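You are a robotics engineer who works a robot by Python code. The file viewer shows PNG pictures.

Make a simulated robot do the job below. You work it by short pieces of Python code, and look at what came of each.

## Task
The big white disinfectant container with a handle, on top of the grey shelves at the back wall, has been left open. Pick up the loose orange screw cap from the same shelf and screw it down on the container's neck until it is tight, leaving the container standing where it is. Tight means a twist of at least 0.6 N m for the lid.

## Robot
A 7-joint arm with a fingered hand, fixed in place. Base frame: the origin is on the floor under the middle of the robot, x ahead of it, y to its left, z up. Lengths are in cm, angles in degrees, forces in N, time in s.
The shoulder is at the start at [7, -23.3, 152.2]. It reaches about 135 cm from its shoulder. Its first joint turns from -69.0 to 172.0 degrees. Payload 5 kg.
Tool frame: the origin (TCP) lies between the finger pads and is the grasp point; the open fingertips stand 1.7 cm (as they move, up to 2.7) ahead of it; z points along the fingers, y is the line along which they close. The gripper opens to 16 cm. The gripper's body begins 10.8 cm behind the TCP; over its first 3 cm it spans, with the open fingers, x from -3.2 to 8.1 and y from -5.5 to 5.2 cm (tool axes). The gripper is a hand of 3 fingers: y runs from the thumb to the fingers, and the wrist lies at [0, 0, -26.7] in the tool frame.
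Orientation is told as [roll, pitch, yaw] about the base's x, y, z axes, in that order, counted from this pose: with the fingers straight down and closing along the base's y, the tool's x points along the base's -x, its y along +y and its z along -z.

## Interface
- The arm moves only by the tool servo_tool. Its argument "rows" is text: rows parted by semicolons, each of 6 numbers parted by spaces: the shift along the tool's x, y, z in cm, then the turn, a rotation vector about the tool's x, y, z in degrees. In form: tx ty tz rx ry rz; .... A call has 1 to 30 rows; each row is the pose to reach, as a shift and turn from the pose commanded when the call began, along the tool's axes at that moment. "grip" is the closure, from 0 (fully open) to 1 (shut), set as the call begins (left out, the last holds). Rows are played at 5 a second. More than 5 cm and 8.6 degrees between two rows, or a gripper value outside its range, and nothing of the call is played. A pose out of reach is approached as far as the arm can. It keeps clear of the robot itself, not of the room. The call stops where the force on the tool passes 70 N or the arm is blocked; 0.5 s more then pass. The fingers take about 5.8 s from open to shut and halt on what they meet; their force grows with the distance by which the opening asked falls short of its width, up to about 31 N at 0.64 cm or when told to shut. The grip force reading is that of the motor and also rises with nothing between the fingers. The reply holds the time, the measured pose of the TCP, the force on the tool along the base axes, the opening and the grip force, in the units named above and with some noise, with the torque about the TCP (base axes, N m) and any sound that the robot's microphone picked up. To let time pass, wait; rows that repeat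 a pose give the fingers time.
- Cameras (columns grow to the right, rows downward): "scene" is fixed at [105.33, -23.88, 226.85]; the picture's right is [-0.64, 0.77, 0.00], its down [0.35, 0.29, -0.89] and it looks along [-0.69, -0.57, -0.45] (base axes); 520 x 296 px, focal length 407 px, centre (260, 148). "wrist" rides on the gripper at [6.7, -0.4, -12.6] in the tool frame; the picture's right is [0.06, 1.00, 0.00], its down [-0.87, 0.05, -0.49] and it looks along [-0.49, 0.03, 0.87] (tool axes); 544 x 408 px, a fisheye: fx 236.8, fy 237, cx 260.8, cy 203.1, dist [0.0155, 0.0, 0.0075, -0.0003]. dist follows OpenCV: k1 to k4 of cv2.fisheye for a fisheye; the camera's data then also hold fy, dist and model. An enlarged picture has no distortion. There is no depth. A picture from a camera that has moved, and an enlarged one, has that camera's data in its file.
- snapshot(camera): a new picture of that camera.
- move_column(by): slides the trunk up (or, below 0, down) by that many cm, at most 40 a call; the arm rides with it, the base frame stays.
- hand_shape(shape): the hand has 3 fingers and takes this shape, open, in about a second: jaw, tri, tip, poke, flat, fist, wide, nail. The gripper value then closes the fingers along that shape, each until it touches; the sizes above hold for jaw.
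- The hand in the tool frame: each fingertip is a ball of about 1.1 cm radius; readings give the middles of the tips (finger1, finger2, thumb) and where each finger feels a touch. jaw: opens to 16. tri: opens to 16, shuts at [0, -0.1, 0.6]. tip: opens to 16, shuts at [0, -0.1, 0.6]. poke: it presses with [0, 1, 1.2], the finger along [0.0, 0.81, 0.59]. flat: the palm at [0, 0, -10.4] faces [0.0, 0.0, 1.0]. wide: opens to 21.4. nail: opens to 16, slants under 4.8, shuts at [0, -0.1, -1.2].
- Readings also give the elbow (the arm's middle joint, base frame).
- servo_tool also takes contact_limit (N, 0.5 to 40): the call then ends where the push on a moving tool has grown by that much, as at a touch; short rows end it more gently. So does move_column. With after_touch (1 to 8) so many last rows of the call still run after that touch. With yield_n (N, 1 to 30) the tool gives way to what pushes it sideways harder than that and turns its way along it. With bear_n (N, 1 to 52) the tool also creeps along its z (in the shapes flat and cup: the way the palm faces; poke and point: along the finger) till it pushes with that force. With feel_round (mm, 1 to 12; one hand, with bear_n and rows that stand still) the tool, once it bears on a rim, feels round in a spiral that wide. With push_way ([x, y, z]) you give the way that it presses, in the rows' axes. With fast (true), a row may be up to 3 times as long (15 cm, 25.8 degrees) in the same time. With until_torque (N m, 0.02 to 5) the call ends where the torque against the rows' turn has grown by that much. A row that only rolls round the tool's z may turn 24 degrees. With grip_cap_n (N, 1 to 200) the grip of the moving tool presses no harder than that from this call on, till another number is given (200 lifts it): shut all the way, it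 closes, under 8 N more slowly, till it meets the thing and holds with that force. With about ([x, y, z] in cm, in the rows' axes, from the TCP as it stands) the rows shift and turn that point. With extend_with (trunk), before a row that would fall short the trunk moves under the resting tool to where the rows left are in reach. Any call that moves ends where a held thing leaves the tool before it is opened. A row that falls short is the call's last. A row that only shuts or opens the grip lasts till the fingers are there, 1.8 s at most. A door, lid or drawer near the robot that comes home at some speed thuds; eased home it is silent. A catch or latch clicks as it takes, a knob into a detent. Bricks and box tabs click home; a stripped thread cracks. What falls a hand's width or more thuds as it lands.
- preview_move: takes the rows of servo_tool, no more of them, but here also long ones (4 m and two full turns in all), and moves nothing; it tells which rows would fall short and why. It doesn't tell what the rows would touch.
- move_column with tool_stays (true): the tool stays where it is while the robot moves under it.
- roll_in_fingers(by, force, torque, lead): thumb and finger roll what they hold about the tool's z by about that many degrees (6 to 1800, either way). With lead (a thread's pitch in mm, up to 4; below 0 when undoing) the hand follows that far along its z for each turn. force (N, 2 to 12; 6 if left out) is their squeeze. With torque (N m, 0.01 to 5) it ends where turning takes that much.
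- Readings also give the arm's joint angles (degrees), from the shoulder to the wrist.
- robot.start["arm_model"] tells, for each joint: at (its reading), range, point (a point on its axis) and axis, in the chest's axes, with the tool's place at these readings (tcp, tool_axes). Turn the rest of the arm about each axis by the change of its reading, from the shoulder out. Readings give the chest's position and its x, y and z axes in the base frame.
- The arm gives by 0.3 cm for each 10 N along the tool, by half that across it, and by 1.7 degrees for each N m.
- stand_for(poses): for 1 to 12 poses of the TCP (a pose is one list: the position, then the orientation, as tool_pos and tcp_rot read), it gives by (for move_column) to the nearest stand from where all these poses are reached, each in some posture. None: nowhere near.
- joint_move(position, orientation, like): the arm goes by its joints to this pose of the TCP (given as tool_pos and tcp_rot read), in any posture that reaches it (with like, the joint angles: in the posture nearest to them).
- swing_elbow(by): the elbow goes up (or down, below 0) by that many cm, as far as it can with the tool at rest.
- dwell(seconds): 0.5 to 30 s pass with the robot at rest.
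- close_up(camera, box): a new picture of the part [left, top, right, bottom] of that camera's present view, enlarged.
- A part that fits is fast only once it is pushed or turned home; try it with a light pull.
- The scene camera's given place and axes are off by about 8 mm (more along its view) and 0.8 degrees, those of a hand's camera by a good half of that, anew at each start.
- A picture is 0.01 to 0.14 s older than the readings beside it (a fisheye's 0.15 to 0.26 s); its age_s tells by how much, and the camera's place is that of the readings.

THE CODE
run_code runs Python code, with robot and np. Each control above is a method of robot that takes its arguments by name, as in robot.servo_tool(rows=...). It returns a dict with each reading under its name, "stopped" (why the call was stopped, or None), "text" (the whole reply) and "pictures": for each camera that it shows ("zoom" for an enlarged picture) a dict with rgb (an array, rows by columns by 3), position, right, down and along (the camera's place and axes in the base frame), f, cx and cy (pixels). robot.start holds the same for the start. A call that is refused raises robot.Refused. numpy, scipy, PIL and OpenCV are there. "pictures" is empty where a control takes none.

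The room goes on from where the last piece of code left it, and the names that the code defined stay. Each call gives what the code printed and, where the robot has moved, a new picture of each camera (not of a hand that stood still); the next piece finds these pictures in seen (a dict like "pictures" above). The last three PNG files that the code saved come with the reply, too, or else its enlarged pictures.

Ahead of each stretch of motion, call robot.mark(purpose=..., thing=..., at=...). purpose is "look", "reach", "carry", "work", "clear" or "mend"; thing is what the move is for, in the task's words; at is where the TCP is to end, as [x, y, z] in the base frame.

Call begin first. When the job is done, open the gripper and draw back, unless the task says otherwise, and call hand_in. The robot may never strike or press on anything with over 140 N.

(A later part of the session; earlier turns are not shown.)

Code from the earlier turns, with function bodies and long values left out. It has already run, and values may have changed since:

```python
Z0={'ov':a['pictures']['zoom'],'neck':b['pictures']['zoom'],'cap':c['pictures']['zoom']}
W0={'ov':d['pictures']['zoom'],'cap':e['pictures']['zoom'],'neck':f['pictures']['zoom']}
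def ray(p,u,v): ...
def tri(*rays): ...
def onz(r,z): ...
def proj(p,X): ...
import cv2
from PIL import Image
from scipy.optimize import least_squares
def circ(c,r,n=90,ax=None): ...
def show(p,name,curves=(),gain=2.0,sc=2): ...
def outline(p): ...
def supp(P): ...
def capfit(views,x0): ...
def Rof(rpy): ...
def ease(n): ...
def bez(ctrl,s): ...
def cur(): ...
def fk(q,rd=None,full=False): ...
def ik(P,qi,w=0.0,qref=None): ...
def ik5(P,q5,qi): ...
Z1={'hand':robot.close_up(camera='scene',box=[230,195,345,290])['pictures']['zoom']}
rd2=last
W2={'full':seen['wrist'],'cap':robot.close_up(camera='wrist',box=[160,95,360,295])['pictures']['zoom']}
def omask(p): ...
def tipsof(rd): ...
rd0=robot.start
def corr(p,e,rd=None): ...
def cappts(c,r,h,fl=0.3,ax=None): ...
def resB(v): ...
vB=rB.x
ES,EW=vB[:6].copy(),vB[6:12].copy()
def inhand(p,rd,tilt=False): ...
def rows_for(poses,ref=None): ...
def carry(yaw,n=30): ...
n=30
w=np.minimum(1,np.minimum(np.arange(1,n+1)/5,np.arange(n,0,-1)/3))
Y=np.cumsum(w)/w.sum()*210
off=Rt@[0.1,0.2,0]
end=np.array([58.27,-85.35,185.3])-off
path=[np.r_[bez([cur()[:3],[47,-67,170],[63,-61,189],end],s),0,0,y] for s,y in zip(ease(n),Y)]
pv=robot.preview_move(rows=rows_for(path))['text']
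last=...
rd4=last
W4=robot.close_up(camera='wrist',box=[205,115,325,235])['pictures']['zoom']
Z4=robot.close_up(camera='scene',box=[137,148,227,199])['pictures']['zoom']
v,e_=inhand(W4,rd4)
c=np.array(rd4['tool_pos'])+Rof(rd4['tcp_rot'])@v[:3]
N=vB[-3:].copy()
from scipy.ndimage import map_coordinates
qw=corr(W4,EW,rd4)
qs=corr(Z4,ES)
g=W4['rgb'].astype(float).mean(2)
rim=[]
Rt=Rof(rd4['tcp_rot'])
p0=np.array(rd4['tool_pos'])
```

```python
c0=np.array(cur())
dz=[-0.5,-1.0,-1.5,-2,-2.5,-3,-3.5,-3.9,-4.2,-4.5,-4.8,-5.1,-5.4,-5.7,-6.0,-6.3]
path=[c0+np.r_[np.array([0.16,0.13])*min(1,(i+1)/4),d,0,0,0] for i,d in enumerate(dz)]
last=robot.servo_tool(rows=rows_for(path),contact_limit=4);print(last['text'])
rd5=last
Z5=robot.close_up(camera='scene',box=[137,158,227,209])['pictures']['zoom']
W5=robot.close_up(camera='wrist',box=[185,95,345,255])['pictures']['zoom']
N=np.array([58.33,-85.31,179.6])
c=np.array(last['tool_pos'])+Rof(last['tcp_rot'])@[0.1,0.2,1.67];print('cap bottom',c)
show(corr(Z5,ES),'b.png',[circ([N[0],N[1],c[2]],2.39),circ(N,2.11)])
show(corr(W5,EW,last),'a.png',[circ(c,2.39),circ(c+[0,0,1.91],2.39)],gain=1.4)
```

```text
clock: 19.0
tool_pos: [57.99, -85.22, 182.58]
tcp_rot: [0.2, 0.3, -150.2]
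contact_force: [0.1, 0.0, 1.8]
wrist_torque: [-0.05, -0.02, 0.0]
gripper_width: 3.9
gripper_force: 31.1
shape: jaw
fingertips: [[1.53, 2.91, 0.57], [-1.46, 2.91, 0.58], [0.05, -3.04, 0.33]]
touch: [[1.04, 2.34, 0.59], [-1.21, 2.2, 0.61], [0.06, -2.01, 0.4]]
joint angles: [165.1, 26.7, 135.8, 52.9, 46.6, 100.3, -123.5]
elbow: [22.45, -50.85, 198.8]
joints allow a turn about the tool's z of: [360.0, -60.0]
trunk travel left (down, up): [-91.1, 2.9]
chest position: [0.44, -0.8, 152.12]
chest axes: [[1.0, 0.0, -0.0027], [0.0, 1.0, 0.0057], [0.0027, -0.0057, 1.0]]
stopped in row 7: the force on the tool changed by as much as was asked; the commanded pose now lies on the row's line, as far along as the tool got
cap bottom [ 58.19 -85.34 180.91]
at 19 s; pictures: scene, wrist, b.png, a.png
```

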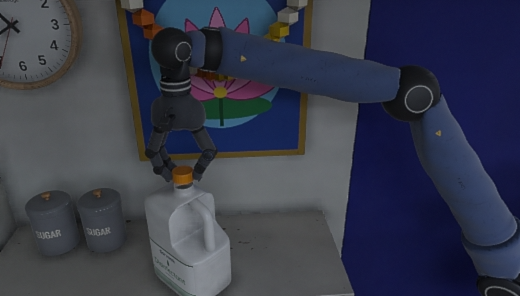

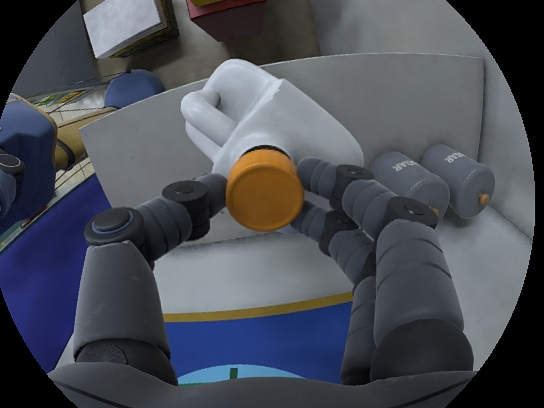

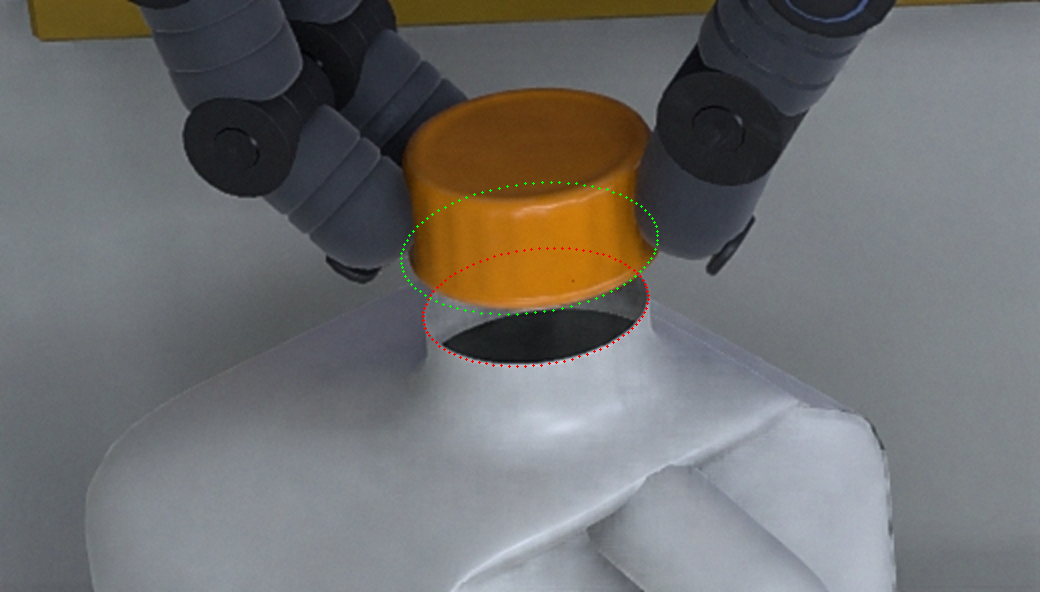

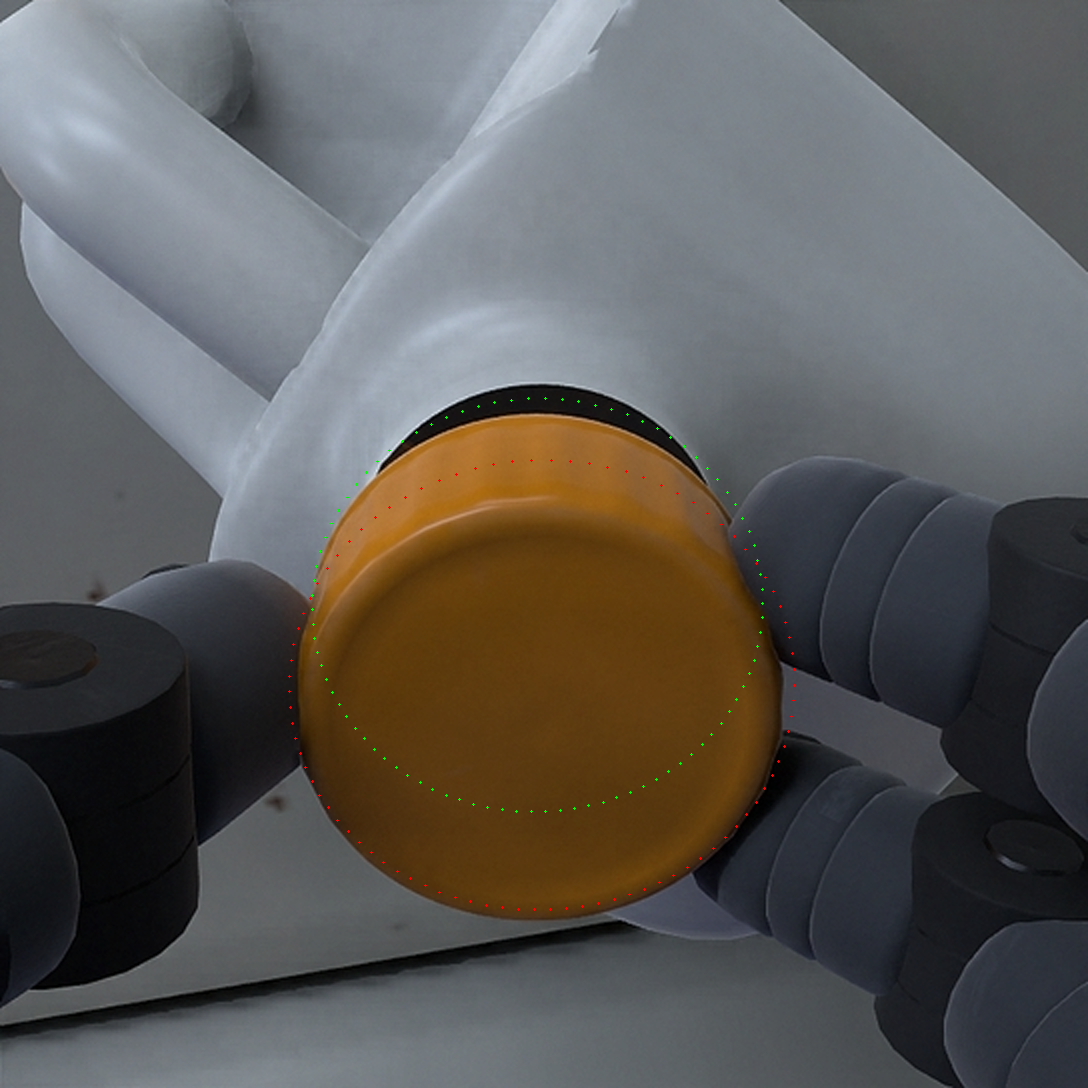

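```python
def omask(p):
    im=cv2.GaussianBlur(p['rgb'],(3,3),0).astype(float)
    m=((im[...,0]-im[...,2])>0.3*im[...,0])&(im[...,0]>38)&(im[...,1]<0.85*im[...,0])
    m=cv2.morphologyEx(m.astype(np.uint8),cv2.MORPH_OPEN,np.ones((9,9),np.uint8))
    n,l,st,_=cv2.connectedComponentsWithStats(m)
    return (l==1+np.argmax(st[1:,4])).astype(np.uint8)
W5b=robot.close_up(camera='wrist',box=[205,115,325,235])['pictures']['zoom']
Z5b=robot.close_up(camera='scene',box=[137,148,227,199])['pictures']['zoom']
def pair(p,q,name,gain=1.6,sc=2):
    A=p['rgb'].astype(float);B=q['rgb'].astype(float)
    im=np.clip(np.dstack([A[...,0],B[...,0],B[...,0]])*gain,0,255).astype(np.uint8)
    Image.fromarray(cv2.resize(im,None,fx=sc,fy=sc,interpolation=cv2.INTER_CUBIC)).save(name)
pair(W4,W5b,'a.png');pair(Z4,Z5b,'b.png',2.2)
for p,rd in ((W4,rd4),(W5b,rd5)): print(inhand(p,rd),inhand(p,rd,True))
```

```text
(array([-0.03,  0.12, -0.27,  0.  , -0.  ]), np.float64(2.547415393609579)) (array([ 0.  ,  0.08, -0.28,  0.02, -0.02]), np.float64(2.678561014788464))
(array([-0.11,  0.18, -0.31,  0.  , -0.  ]), np.float64(2.689483903029215)) (array([-0.07,  0.09, -0.32,  0.02, -0.05]), np.float64(2.905150010000657))
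at 19 s; pictures: a.png, b.png
```

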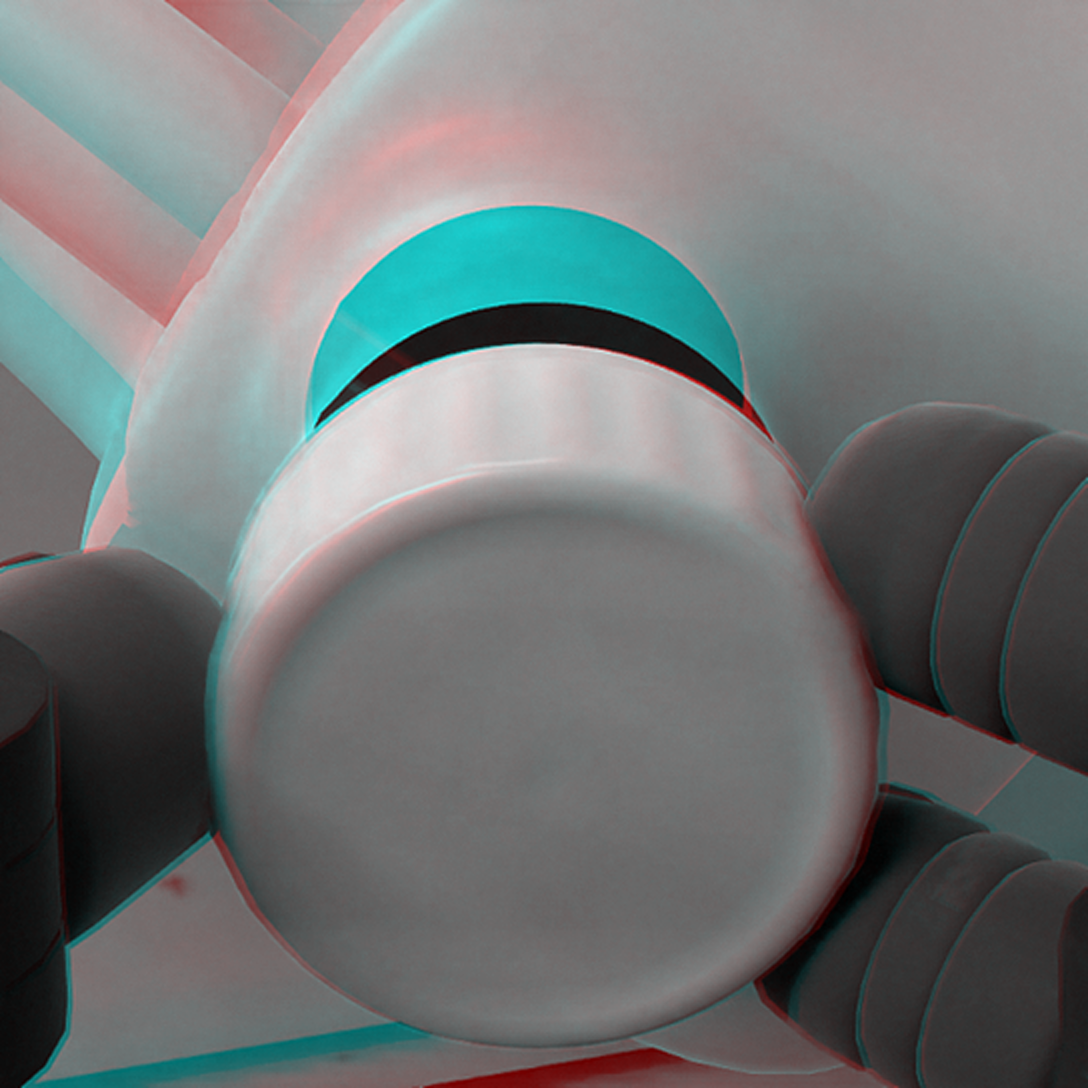

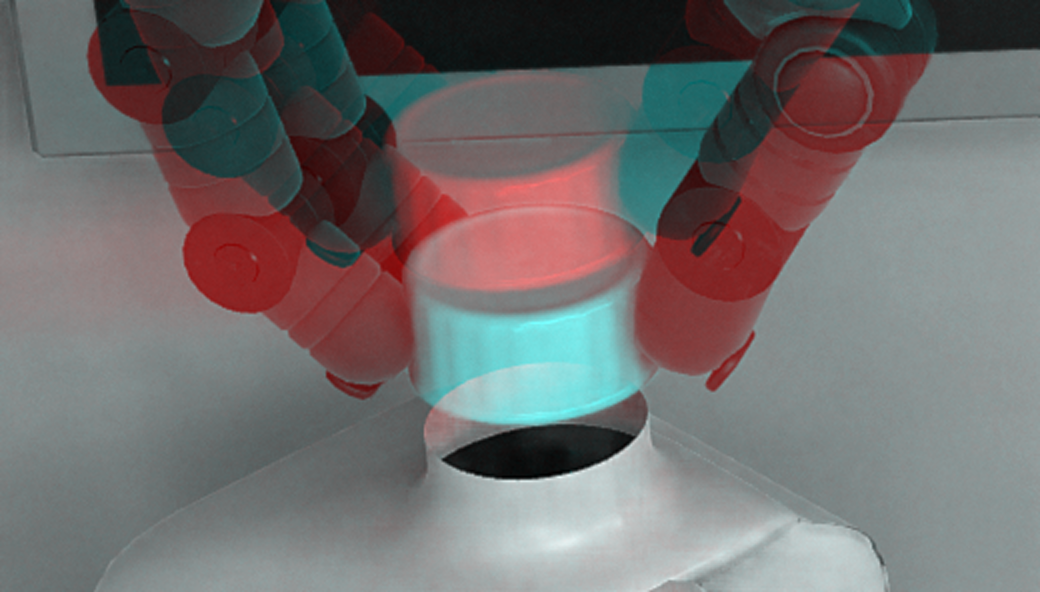

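```python
from scipy.spatial import ConvexHull
def edgepts(p,n=120):
    im=p['rgb'].astype(float);m=omask(p);ys,xs=np.nonzero(m);cx,cy=xs.mean()+.5,ys.mean()+.5
    out=[]
    for a_ in np.linspace(0,2*np.pi,n,endpoint=False):
        rr=np.arange(0,300,0.25);u=cx+rr*np.cos(a_);v=cy+rr*np.sin(a_)
        mm=map_coordinates(m.astype(float),[v-.5,u-.5],order=1);k=np.nonzero(mm>.5)[0].max()
        sl=slice(k-14,k+15)
        pr=np.array([map_coordinates(im[...,c],[v[sl]-.5,u[sl]-.5],order=3) for c in range(3)])
        gr=np.linalg.norm(np.gradient(pr,axis=1),axis=0);j=np.argmax(gr)
        out.append([u[sl][j],v[sl][j],np.degrees(a_)])
    return np.array(out)
def shape(cb,ax,sh):
    rb,rt,h,fl=sh;a=np.array(ax)/np.linalg.norm(ax)
    L=[circ(cb+a*(h-fl*(1-np.cos(t))),rt-fl*(1-np.sin(t)),90,a) for t in np.linspace(0,np.pi/2,6)]
    return np.concatenate(L+[circ(cb,rb,90,a)])
def sdist(q,pts,E):
    H=ConvexHull(proj(q,pts)).equations
    return (E[:,:2]@H[:,:2].T+H[:,2]).max(1)
VV=[(corr(Z0['cap'],ES),edgepts(Z0['cap'])),(corr(W0['cap'],EW,rd0),edgepts(W0['cap'])),(corr(W2['cap'],EW,rd2),edgepts(W2['cap'])),(corr(Z1['hand'],ES),edgepts(Z1['hand']))]
def rs(v):
    r=[]
    for i,(q,E) in enumerate(VV):
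        r.append(sdist(q,shape(np.array([v[4+2*i],v[5+2*i],152.57]),[0,0,1],v[:4]),E))
    return np.concatenate(r)
r=least_squares(rs,[2.39,2.35,2.25,.3]+[45.95,-69.96]*4,loss='cauchy',f_scale=0.7);SH=r.x[:4];print(r.x,np.median(abs(r.fun)))
def sel(E,rngs): return E[np.any([(E[:,2]>=a)&(E[:,2]<=b) for a,b in rngs],axis=0)]
def pose(Wp,Zp,rd):
    qw=corr(Wp,EW,rd);qs=corr(Zp,ES);Ew=sel(edgepts(Wp),[(0,160),(205,315),(345,360)]);Es=sel(edgepts(Zp),[(35,150),(200,325)])
    c0=np.array(rd['tool_pos'])+Rof(rd['tcp_rot'])@[0,0.15,1.7]
    r=least_squares(lambda v:np.r_[sdist(qw,shape(v[:3],[v[3],v[4],1],SH),Ew),sdist(qs,shape(v[:3],[v[3],v[4],1],SH),Es)],np.r_[c0,0,0],loss='cauchy',f_scale=1,x_scale=[1,1,1,.2,.2])
    print('bottom',r.x[:3],'tilt',np.degrees(r.x[3:]),'in tool',Rof(rd['tcp_rot']).T@(r.x[:3]-rd['tool_pos']),np.median(abs(r.fun)))
    return r.x
p4=pose(W4,Z4,rd4);p5=pose(W5b,Z5b,rd5)
qw=corr(W5b,EW,rd5)
g=W5b['rgb'].astype(float).mean(2);rim5=[]
for u in range(185,356,10):
    col=g[140:215,u];k=np.argmax(col<70);rim5.append([u+.5,140+k-(70-col[k])/(col[k-1]-col[k])+.5])
for z in (179.4,179.6,179.8):
    P=np.array([onz(ray(qw,*q),z) for q in rim5])
    print(z,least_squares(lambda v:np.hypot(P[:,0]-v[0],P[:,1]-v[1])-2.11,[58,-85],loss='cauchy',f_scale=.02).x,onz(ray(qs,536/2,421/2),z))
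ax=np.array([p5[3],p5[4],1])
show(qw,'a.png',[circ(p5[:3],SH[0],ax=ax),circ(p5[:3]+ax*(SH[2]-SH[3]),SH[1],ax=ax)],gain=1.4)
show(corr(Z5b,ES),'b.png',[circ(p5[:3],SH[0],ax=ax),circ(p5[:3]+ax*(SH[2]-SH[3]),SH[1],ax=ax)])
```

```text
[  2.38   2.34   2.11   0.14  45.89 -70.02  45.92 -70.02  45.93 -70.02
  45.89 -70.01] 0.30707301590530633
bottom [ 58.06 -85.37 183.76] tilt [ 1.65 -0.39] in tool [0.01 0.12 1.76] 0.32767196515721064
bottom [ 58.04 -85.42 180.83] tilt [-0.5  0.9] in tool [-0.06  0.2   1.75] 0.4334547961949946
179.4 [ 58.22 -85.38] [ 58.13 -85.57 179.4 ]
179.6 [ 58.26 -85.35] [ 58.33 -85.31 179.6 ]
179.8 [ 58.3  -85.31] [ 58.53 -85.05 179.8 ]
at 19 s; pictures: a.png, b.png
```

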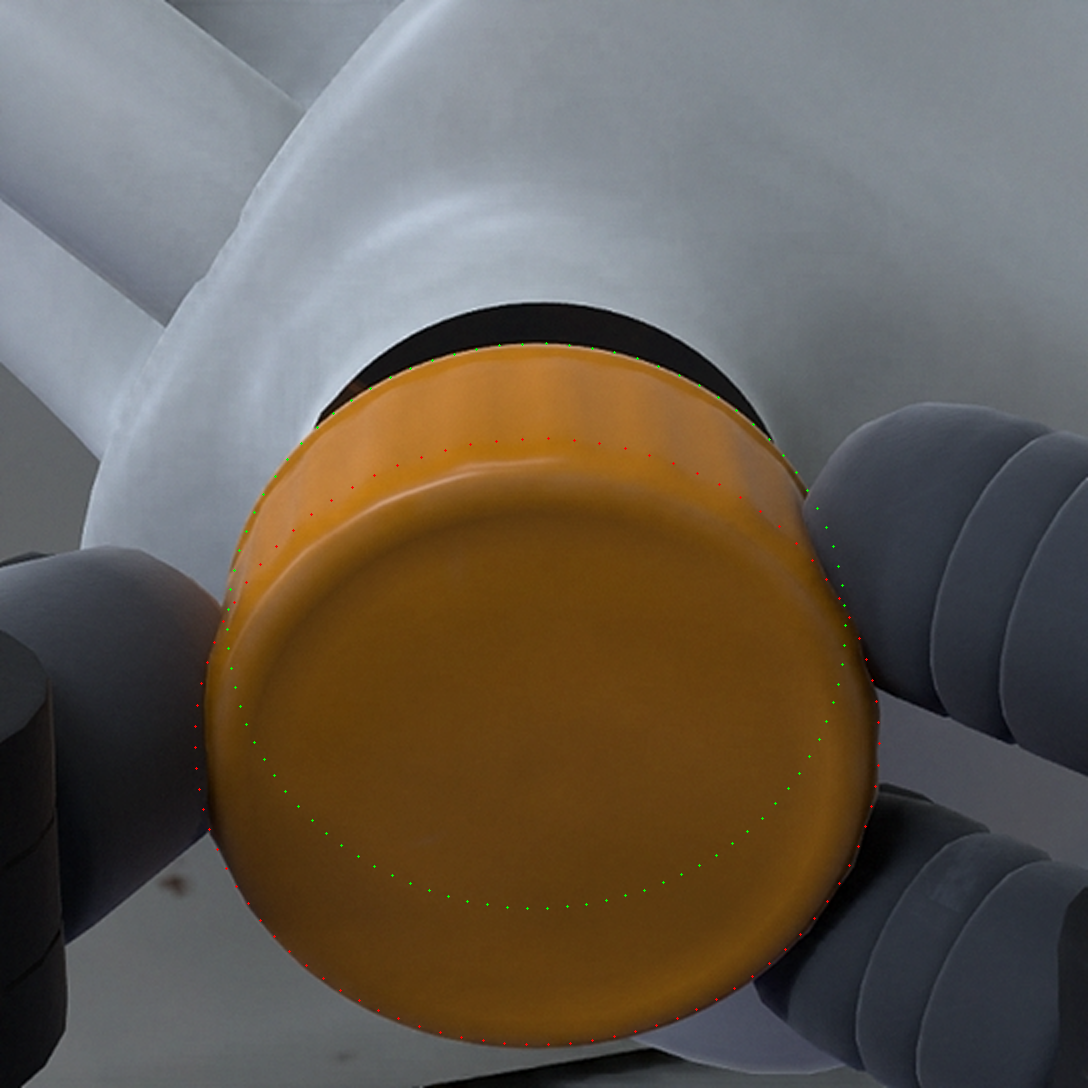

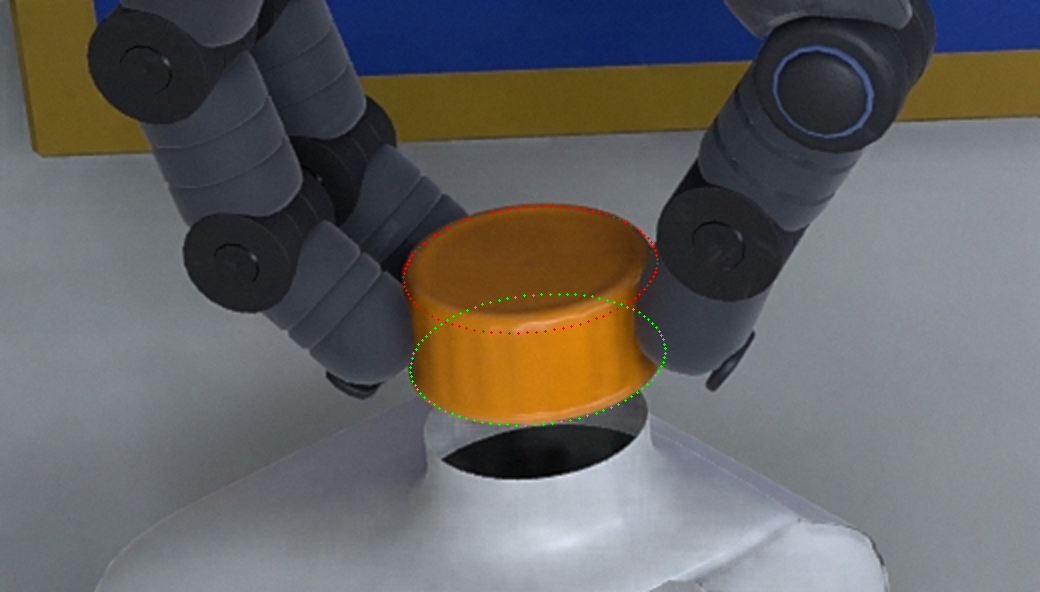

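```python
c0=np.array(cur())
path=[c0+np.r_[np.array([0.22,0.02])*s,0,0,0,0] for s in (0.5,1,1,1,1,1)]
last=robot.servo_tool(rows=rows_for(path),bear_n=3);print(last['text'])
def look(save=True):
    W=robot.close_up(camera='wrist',box=[205,115,325,235])['pictures']['zoom']
    Z=robot.close_up(camera='scene',box=[137,155,227,206])['pictures']['zoom']
    p=pose(W,Z,last);ax=np.array([p[3],p[4],1])
    show(corr(W,EW,last),'a.png',[circ(p[:3],SH[0],ax=ax)],gain=1.4,sc=1)
    show(corr(Z,ES),'b.png',[circ(p[:3],SH[0],ax=ax)])
    return W,Z,p
W6,Z6,p6=look();rd6=last
```

```text
clock: 20.5
tool_pos: [58.3, -85.19, 182.09]
tcp_rot: [0.2, 0.2, -150.2]
contact_force: [0.1, -1.3, -0.3]
mean force: [0.03, 0.04, -0.24]
wrist_torque: [0.0, -0.01, -0.02]
gripper_width: 3.9
gripper_force: 31.3
shape: jaw
fingertips: [[1.53, 2.91, 0.57], [-1.46, 2.91, 0.58], [0.05, -3.04, 0.33]]
touch: [[1.09, 2.24, 0.6], [-1.2, 2.21, 0.63], [0.17, -2.17, 0.44]]
joint angles: [164.9, 26.5, 135.4, 53.4, 47.0, 99.6, -123.3]
elbow: [22.29, -50.62, 198.84]
joints allow a turn about the tool's z of: [360.0, -70.0]
trunk travel left (down, up): [-91.1, 2.9]
chest position: [0.47, -0.82, 152.12]
chest axes: [[1.0, 0.0, -0.0029], [0.0, 1.0, 0.0058], [0.0029, -0.0058, 1.0]]
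bottom [ 58.29 -85.2  180.36] tilt [-0.61  1.17] in tool [-0.02 -0.    1.73] 0.6554962499582473
at 21 s; pictures: scene, wrist, a.png, b.png
```

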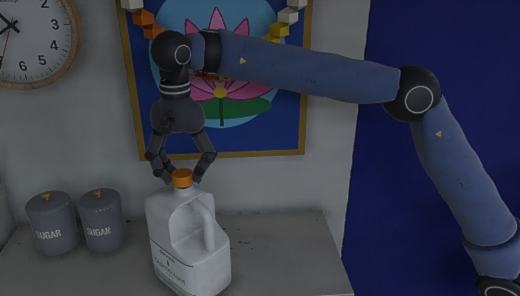

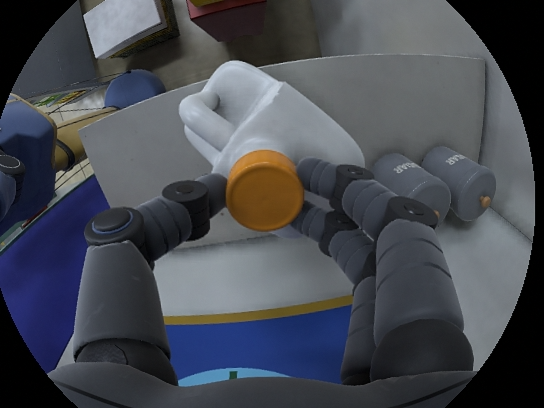

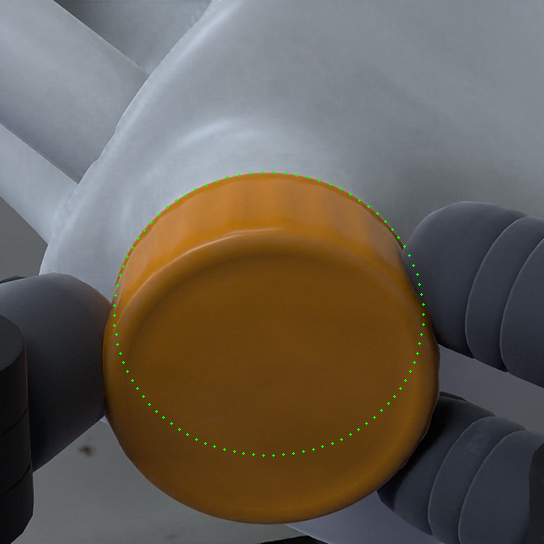

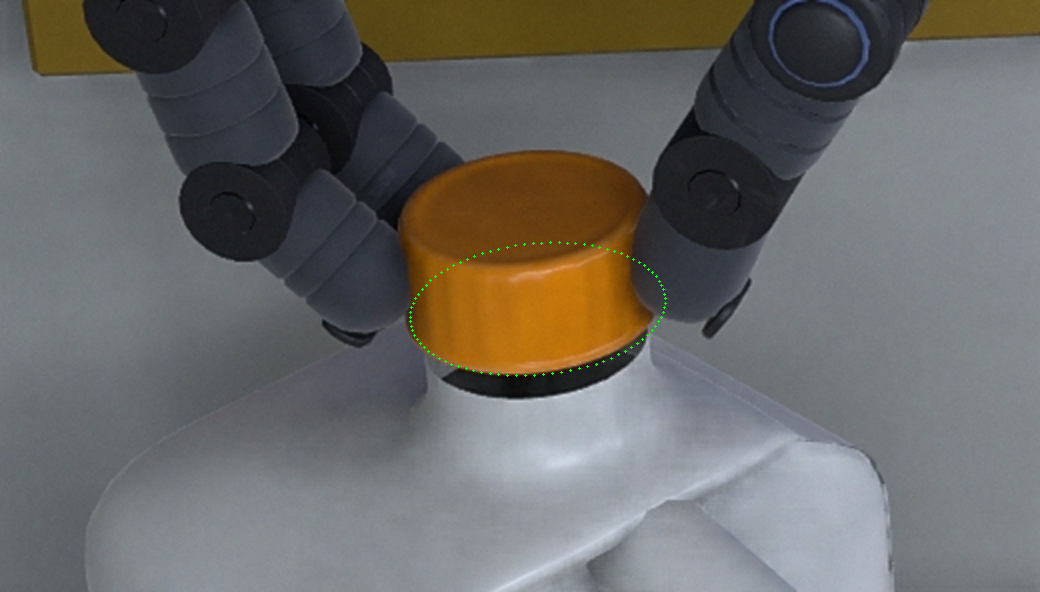

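```python
last=robot.servo_tool(rows='; '.join(['0 0 0 0 0 0']*8),bear_n=6);print(last['text'])
W7,Z7,p7=look();rd7=last
```

```text
clock: 22.3
tool_pos: [58.19, -85.14, 181.02]
tcp_rot: [0.4, 0.2, -150.3]
contact_force: [1.6, -1.6, 6.7]
mean force: [0.39, -0.68, 1.88]
wrist_torque: [0.0, -0.03, 0.01]
gripper_width: 3.9
gripper_force: 30.8
shape: jaw
fingertips: [[1.53, 2.91, 0.57], [-1.46, 2.91, 0.58], [0.05, -3.04, 0.33]]
touch: [[1.09, 2.34, 0.63], [-1.11, 2.18, 0.59], [0.09, -2.07, 0.39]]
joint angles: [164.6, 25.9, 133.9, 54.8, 48.2, 97.7, -123.0]
elbow: [22.59, -50.56, 198.86]
joints allow a turn about the tool's z of: [360.0, -70.0]
trunk travel left (down, up): [-91.1, 2.9]
chest position: [0.44, -0.78, 152.12]
chest axes: [[1.0, 0.0, -0.0027], [0.0, 1.0, 0.0055], [0.0027, -0.0055, 1.0]]
bottom [ 58.17 -85.28 179.33] tilt [0.64 0.74] in tool [-0.09  0.1   1.69] 0.6417173573452999
at 22 s; pictures: scene, wrist, a.png, b.png
```

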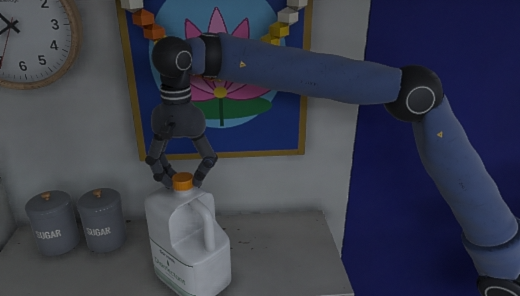

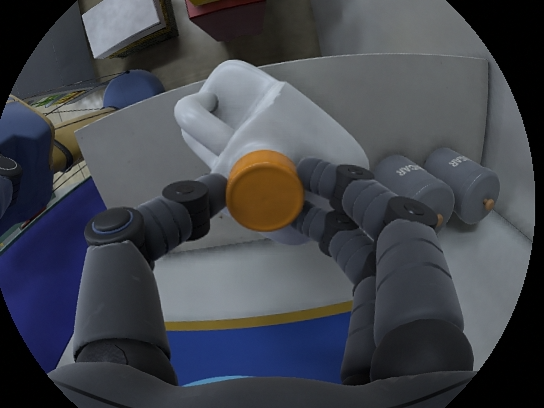

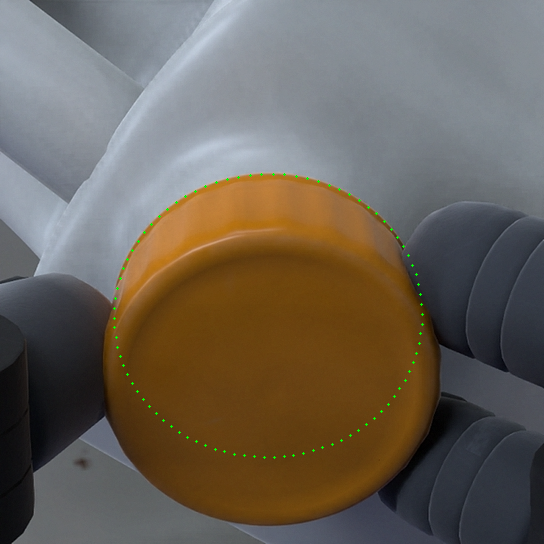

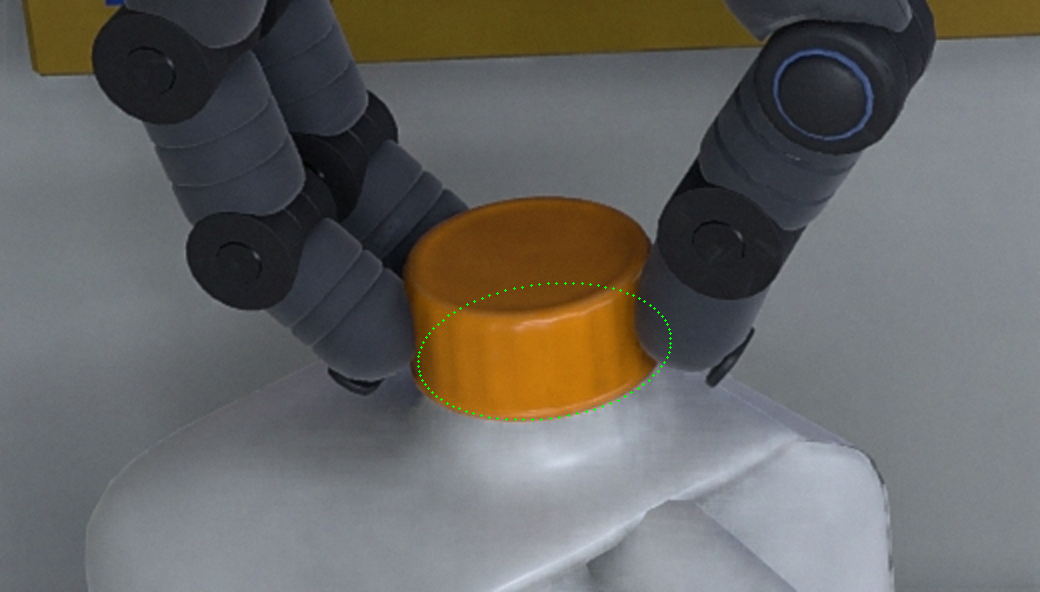

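```python
steps=[6,10]+[12]*14+[10,9,8,8]+[7]*4+[6]*6
A=np.cumsum(steps);print(A[-1])
rows='; '.join('0 0 0 0 0 %.1f'%a for a in A)
pv=robot.preview_move(rows=rows)['text'];print(pv)
if 'would fall short' not in pv:
    robot.mark(purpose='work',thing='orange screw cap',at=[58.2,-85.2,180.6])
    last=robot.servo_tool(rows=rows,bear_n=10,until_torque=0.35,about=[-0.03,0.12,0]);print(last['text'])
    W8,Z8,p8=look();rd8=last
    Zo=robot.close_up(camera='scene',box=[130,160,310,296])['pictures']['zoom'];pair(Z0['ov'],Zo,'c.png',2.0)
```

```text
283
every row is in reach
fingertips at the last pose, as now bent (base frame): [[60.6, -82.8, 180.2], [61.4, -85.7, 180.2], [55.4, -86.0, 180.3]]
clock: 28.2
tool_pos: [58.24, -85.38, 180.71]
tcp_rot: [-0.2, -0.2, -44.1]
contact_force: [0.5, -0.2, 1.8]
wrist_torque: [-0.02, -0.05, -0.17]
gripper_width: 3.86
gripper_force: 31.0
shape: jaw
fingertips: [[1.53, 2.91, 0.57], [-1.46, 2.91, 0.58], [0.05, -3.04, 0.33]]
touch: [[1.04, 2.26, 0.54], [-1.19, 2.15, 0.62], [0.08, -2.23, 0.33]]
joint angles: [148.7, 18.2, 125.1, 49.2, -64.7, 107.5, 15.3]
elbow: [35.96, -43.8, 195.43]
joints allow a turn about the tool's z of: [160.0, -320.0]
trunk travel left (down, up): [-91.1, 2.9]
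chest position: [0.56, -0.86, 151.99]
chest axes: [[1.0, 0.0, -0.0036], [0.0, 1.0, 0.0053], [0.0036, -0.0053, 1.0]]
stopped in row 27: the torque grew by the amount asked; the commanded pose is now the measured one
bottom [ 58.21 -85.28 179.08] tilt [-0.45  0.12] in tool [0.1  0.06 1.63] 5.832797545135264
at 28 s; pictures: scene, wrist, a.png, b.png, c.png
```

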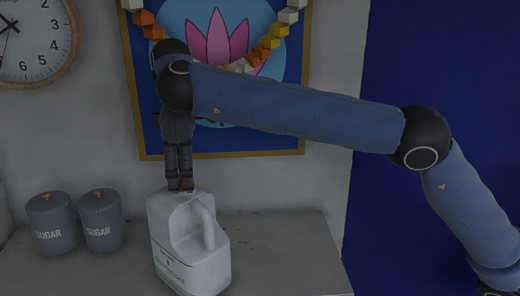

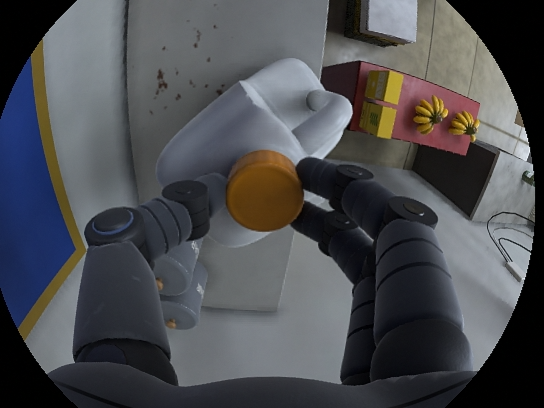

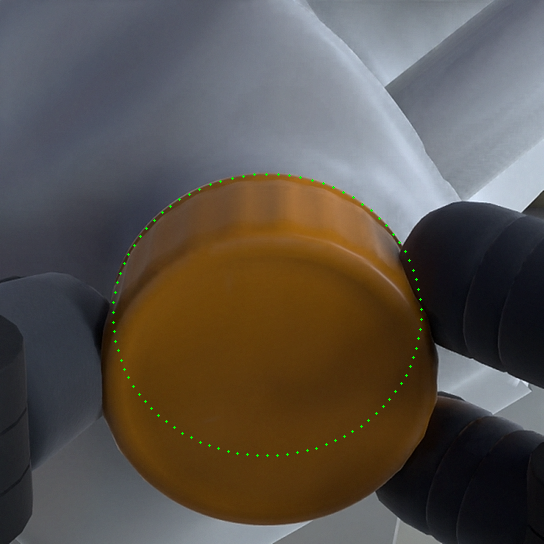

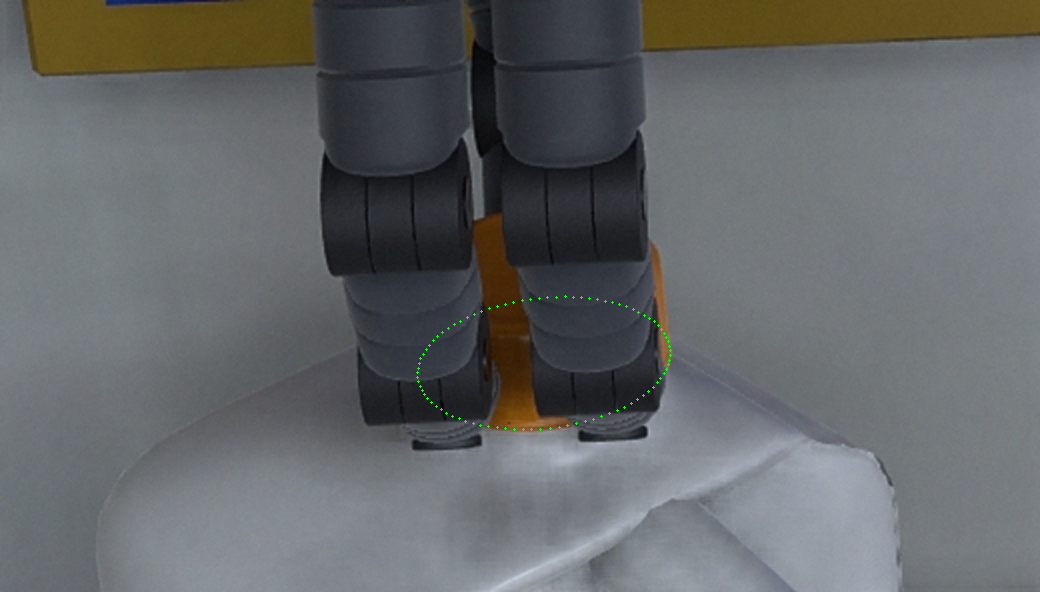

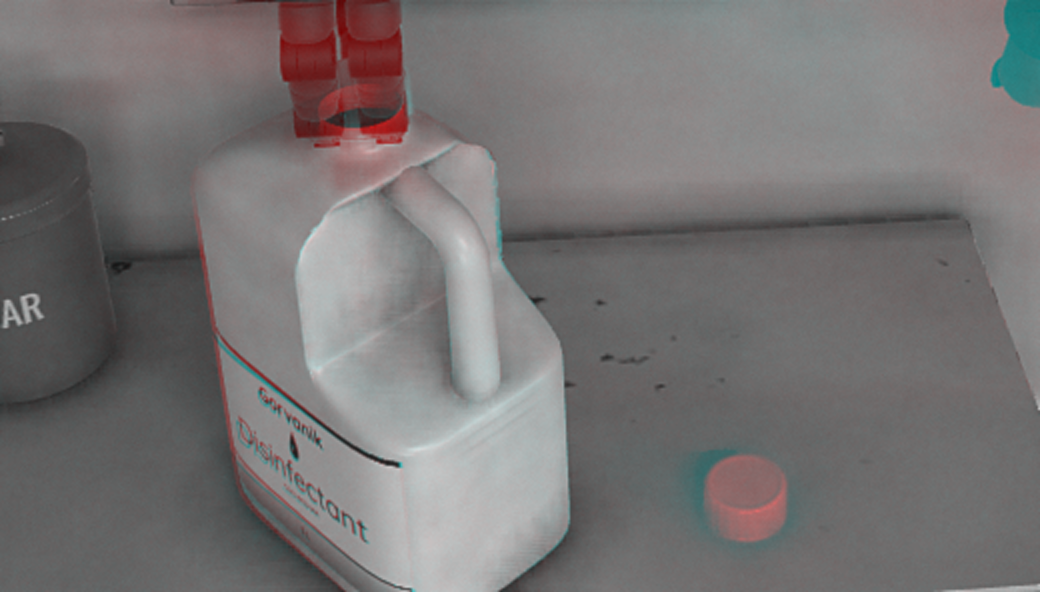

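```python
rows='; '.join('0 0 0 0 0 %.1f'%a for a in [0,0,0.5,1,2,3,4])
last=robot.servo_tool(rows=rows,bear_n=25,until_torque=1.0,about=[-0.03,0.12,0]);print(last['text'])
W9,Z9,p9=look();rd9=last
Zo9=robot.close_up(camera='scene',box=[130,160,310,296])['pictures']['zoom'];pair(Zo,Zo9,'c.png',2.0);pair(W8,W9,'a.png',1.6)
```

```text
clock: 30.0
tool_pos: [58.19, -85.36, 180.62]
tcp_rot: [-0.1, -0.6, -47.2]
contact_force: [1.7, -5.1, 25.1]
wrist_torque: [-0.01, 0.02, 0.52]
gripper_width: 3.9
gripper_force: 31.3
shape: jaw
fingertips: [[1.47, 2.85, 0.56], [-1.47, 2.91, 0.4], [0.05, -3.04, 0.33]]
touch: [[1.08, 2.16, 0.47], [-1.21, 2.19, 0.5], [0.11, -2.17, 0.4]]
joint angles: [148.2, 18.4, 125.0, 48.9, -66.2, 107.8, 16.7]
elbow: [36.43, -44.07, 195.51]
joints allow a turn about the tool's z of: [160.0, -330.0]
trunk travel left (down, up): [-91.1, 2.9]
chest position: [0.3, -0.56, 152.24]
chest axes: [[1.0, 0.0, -0.0025], [0.0, 1.0, 0.0042], [0.0025, -0.0042, 1.0]]
bottom [ 58.26 -85.46 179.04] tilt [-1.66 -0.55] in tool [-0.1  -0.01  1.58] 7.334975364746157
at 30 s; pictures: scene, wrist, b.png, c.png, a.png
```

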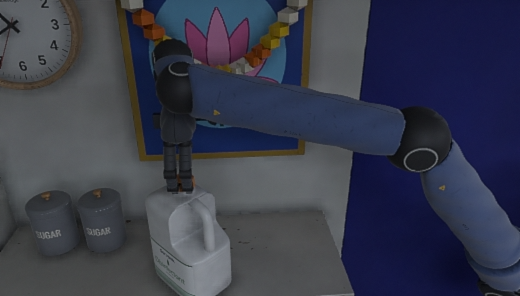

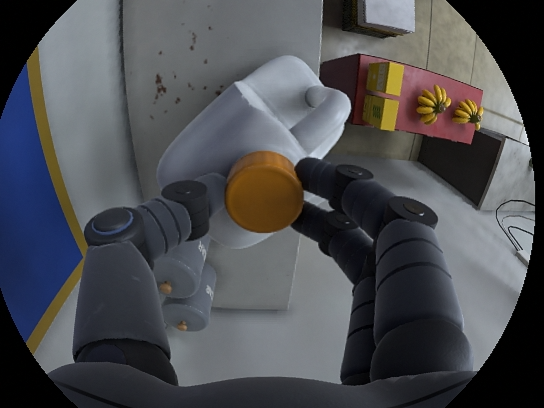

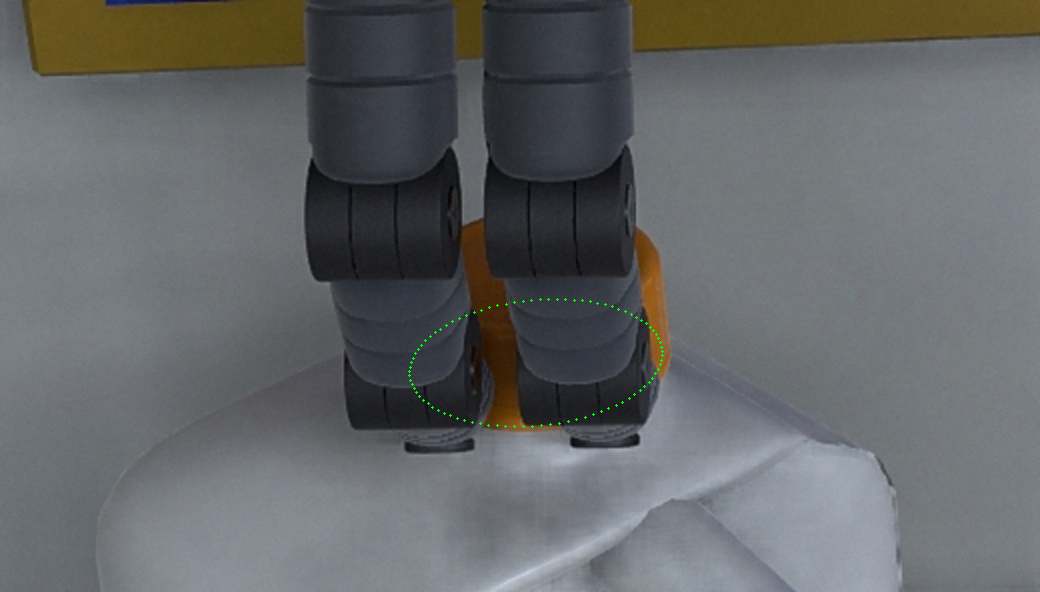

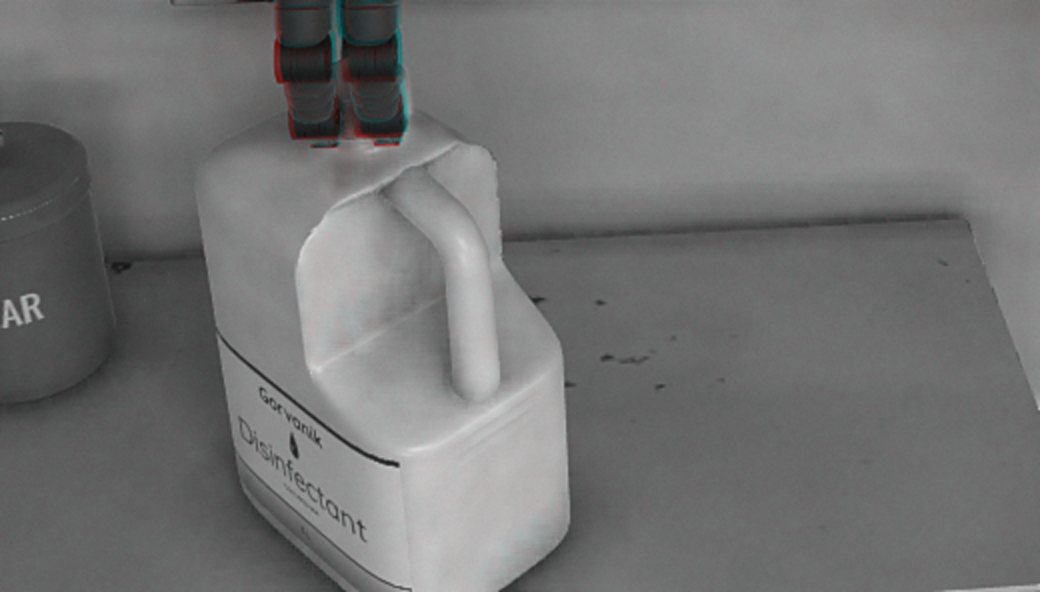

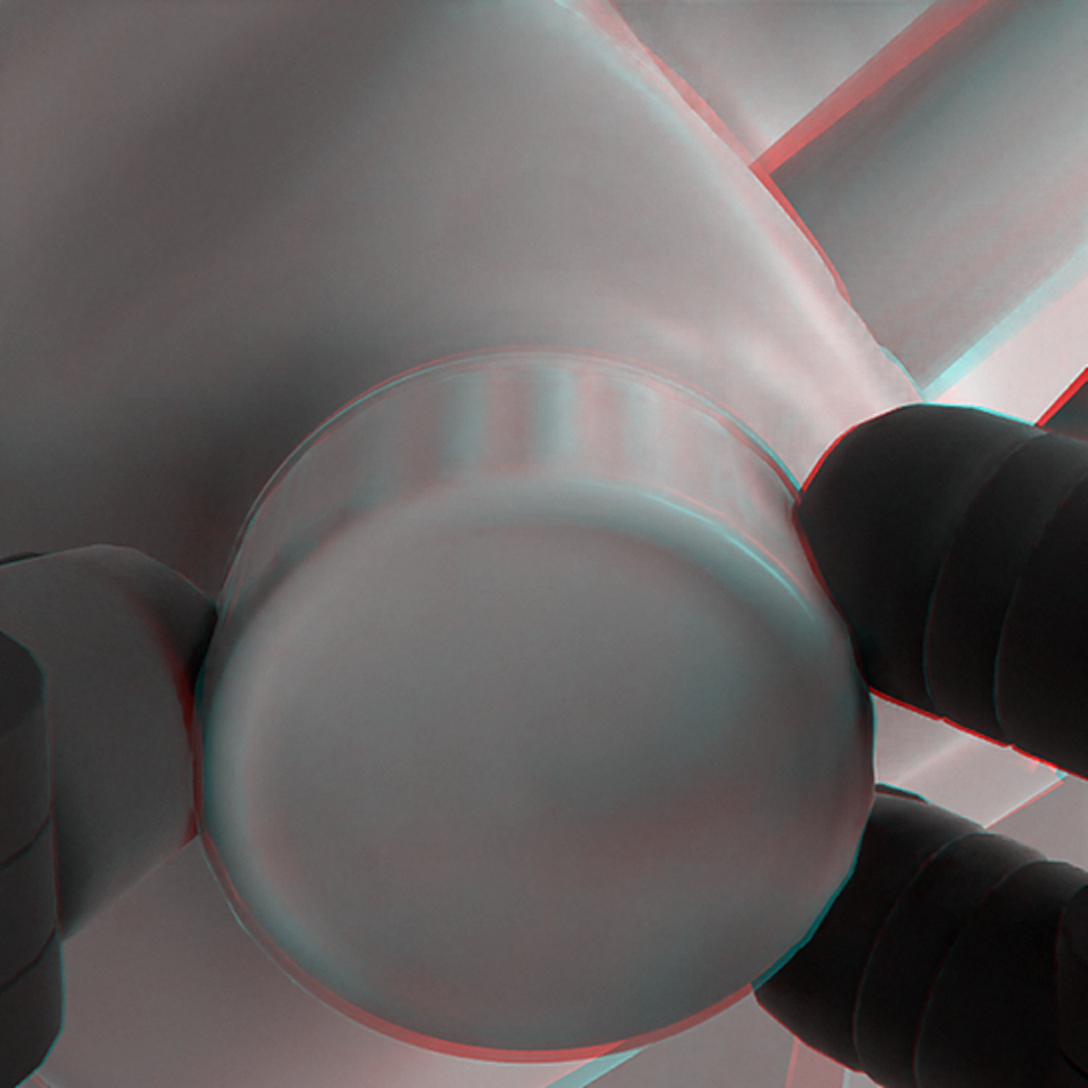

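```python
rows='; '.join('0 0 0 0 0 %.1f'%a for a in np.arange(1,15)*1.2)
last=robot.servo_tool(rows=rows,bear_n=25,until_torque=0.33,about=[-0.03,0.12,0]);print(last['text'])
W10,Z10,p10=look();rd10=last
Zo10=robot.close_up(camera='scene',box=[130,160,310,296])['pictures']['zoom'];pair(Zo9,Zo10,'c.png',2.0);pair(W9,W10,'a.png',1.6)
```

```text
clock: 33.5
tool_pos: [58.26, -85.27, 180.67]
tcp_rot: [0.0, -0.5, -54.2]
contact_force: [-0.5, 0.7, 4.2]
wrist_torque: [0.03, -0.01, 0.38]
gripper_width: 3.89
gripper_force: 30.9
shape: jaw
fingertips: [[1.53, 2.98, 0.5], [-1.51, 2.88, 0.69], [0.05, -3.04, 0.33]]
touch: [[1.11, 2.27, 0.57], [-1.16, 2.12, 0.7], [0.13, -2.2, 0.36]]
joint angles: [147.1, 18.1, 122.7, 48.3, -67.5, 110.0, 21.2]
elbow: [37.39, -43.8, 195.03]
joints allow a turn about the tool's z of: [150.0, -340.0]
trunk travel left (down, up): [-91.1, 2.9]
chest position: [0.54, -0.71, 151.96]
chest axes: [[1.0, 0.0001, -0.0031], [-0.0001, 1.0, 0.0047], [0.0031, -0.0047, 1.0]]
stopped in row 8: the torque grew by the amount asked; the commanded pose is now the measured one
bottom [ 58.22 -85.31 179.11] tilt [-1.95 -1.09] in tool [ 0.01 -0.06  1.56] 9.400374836471173
at 34 s; pictures: scene, wrist, b.png, c.png, a.png
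```

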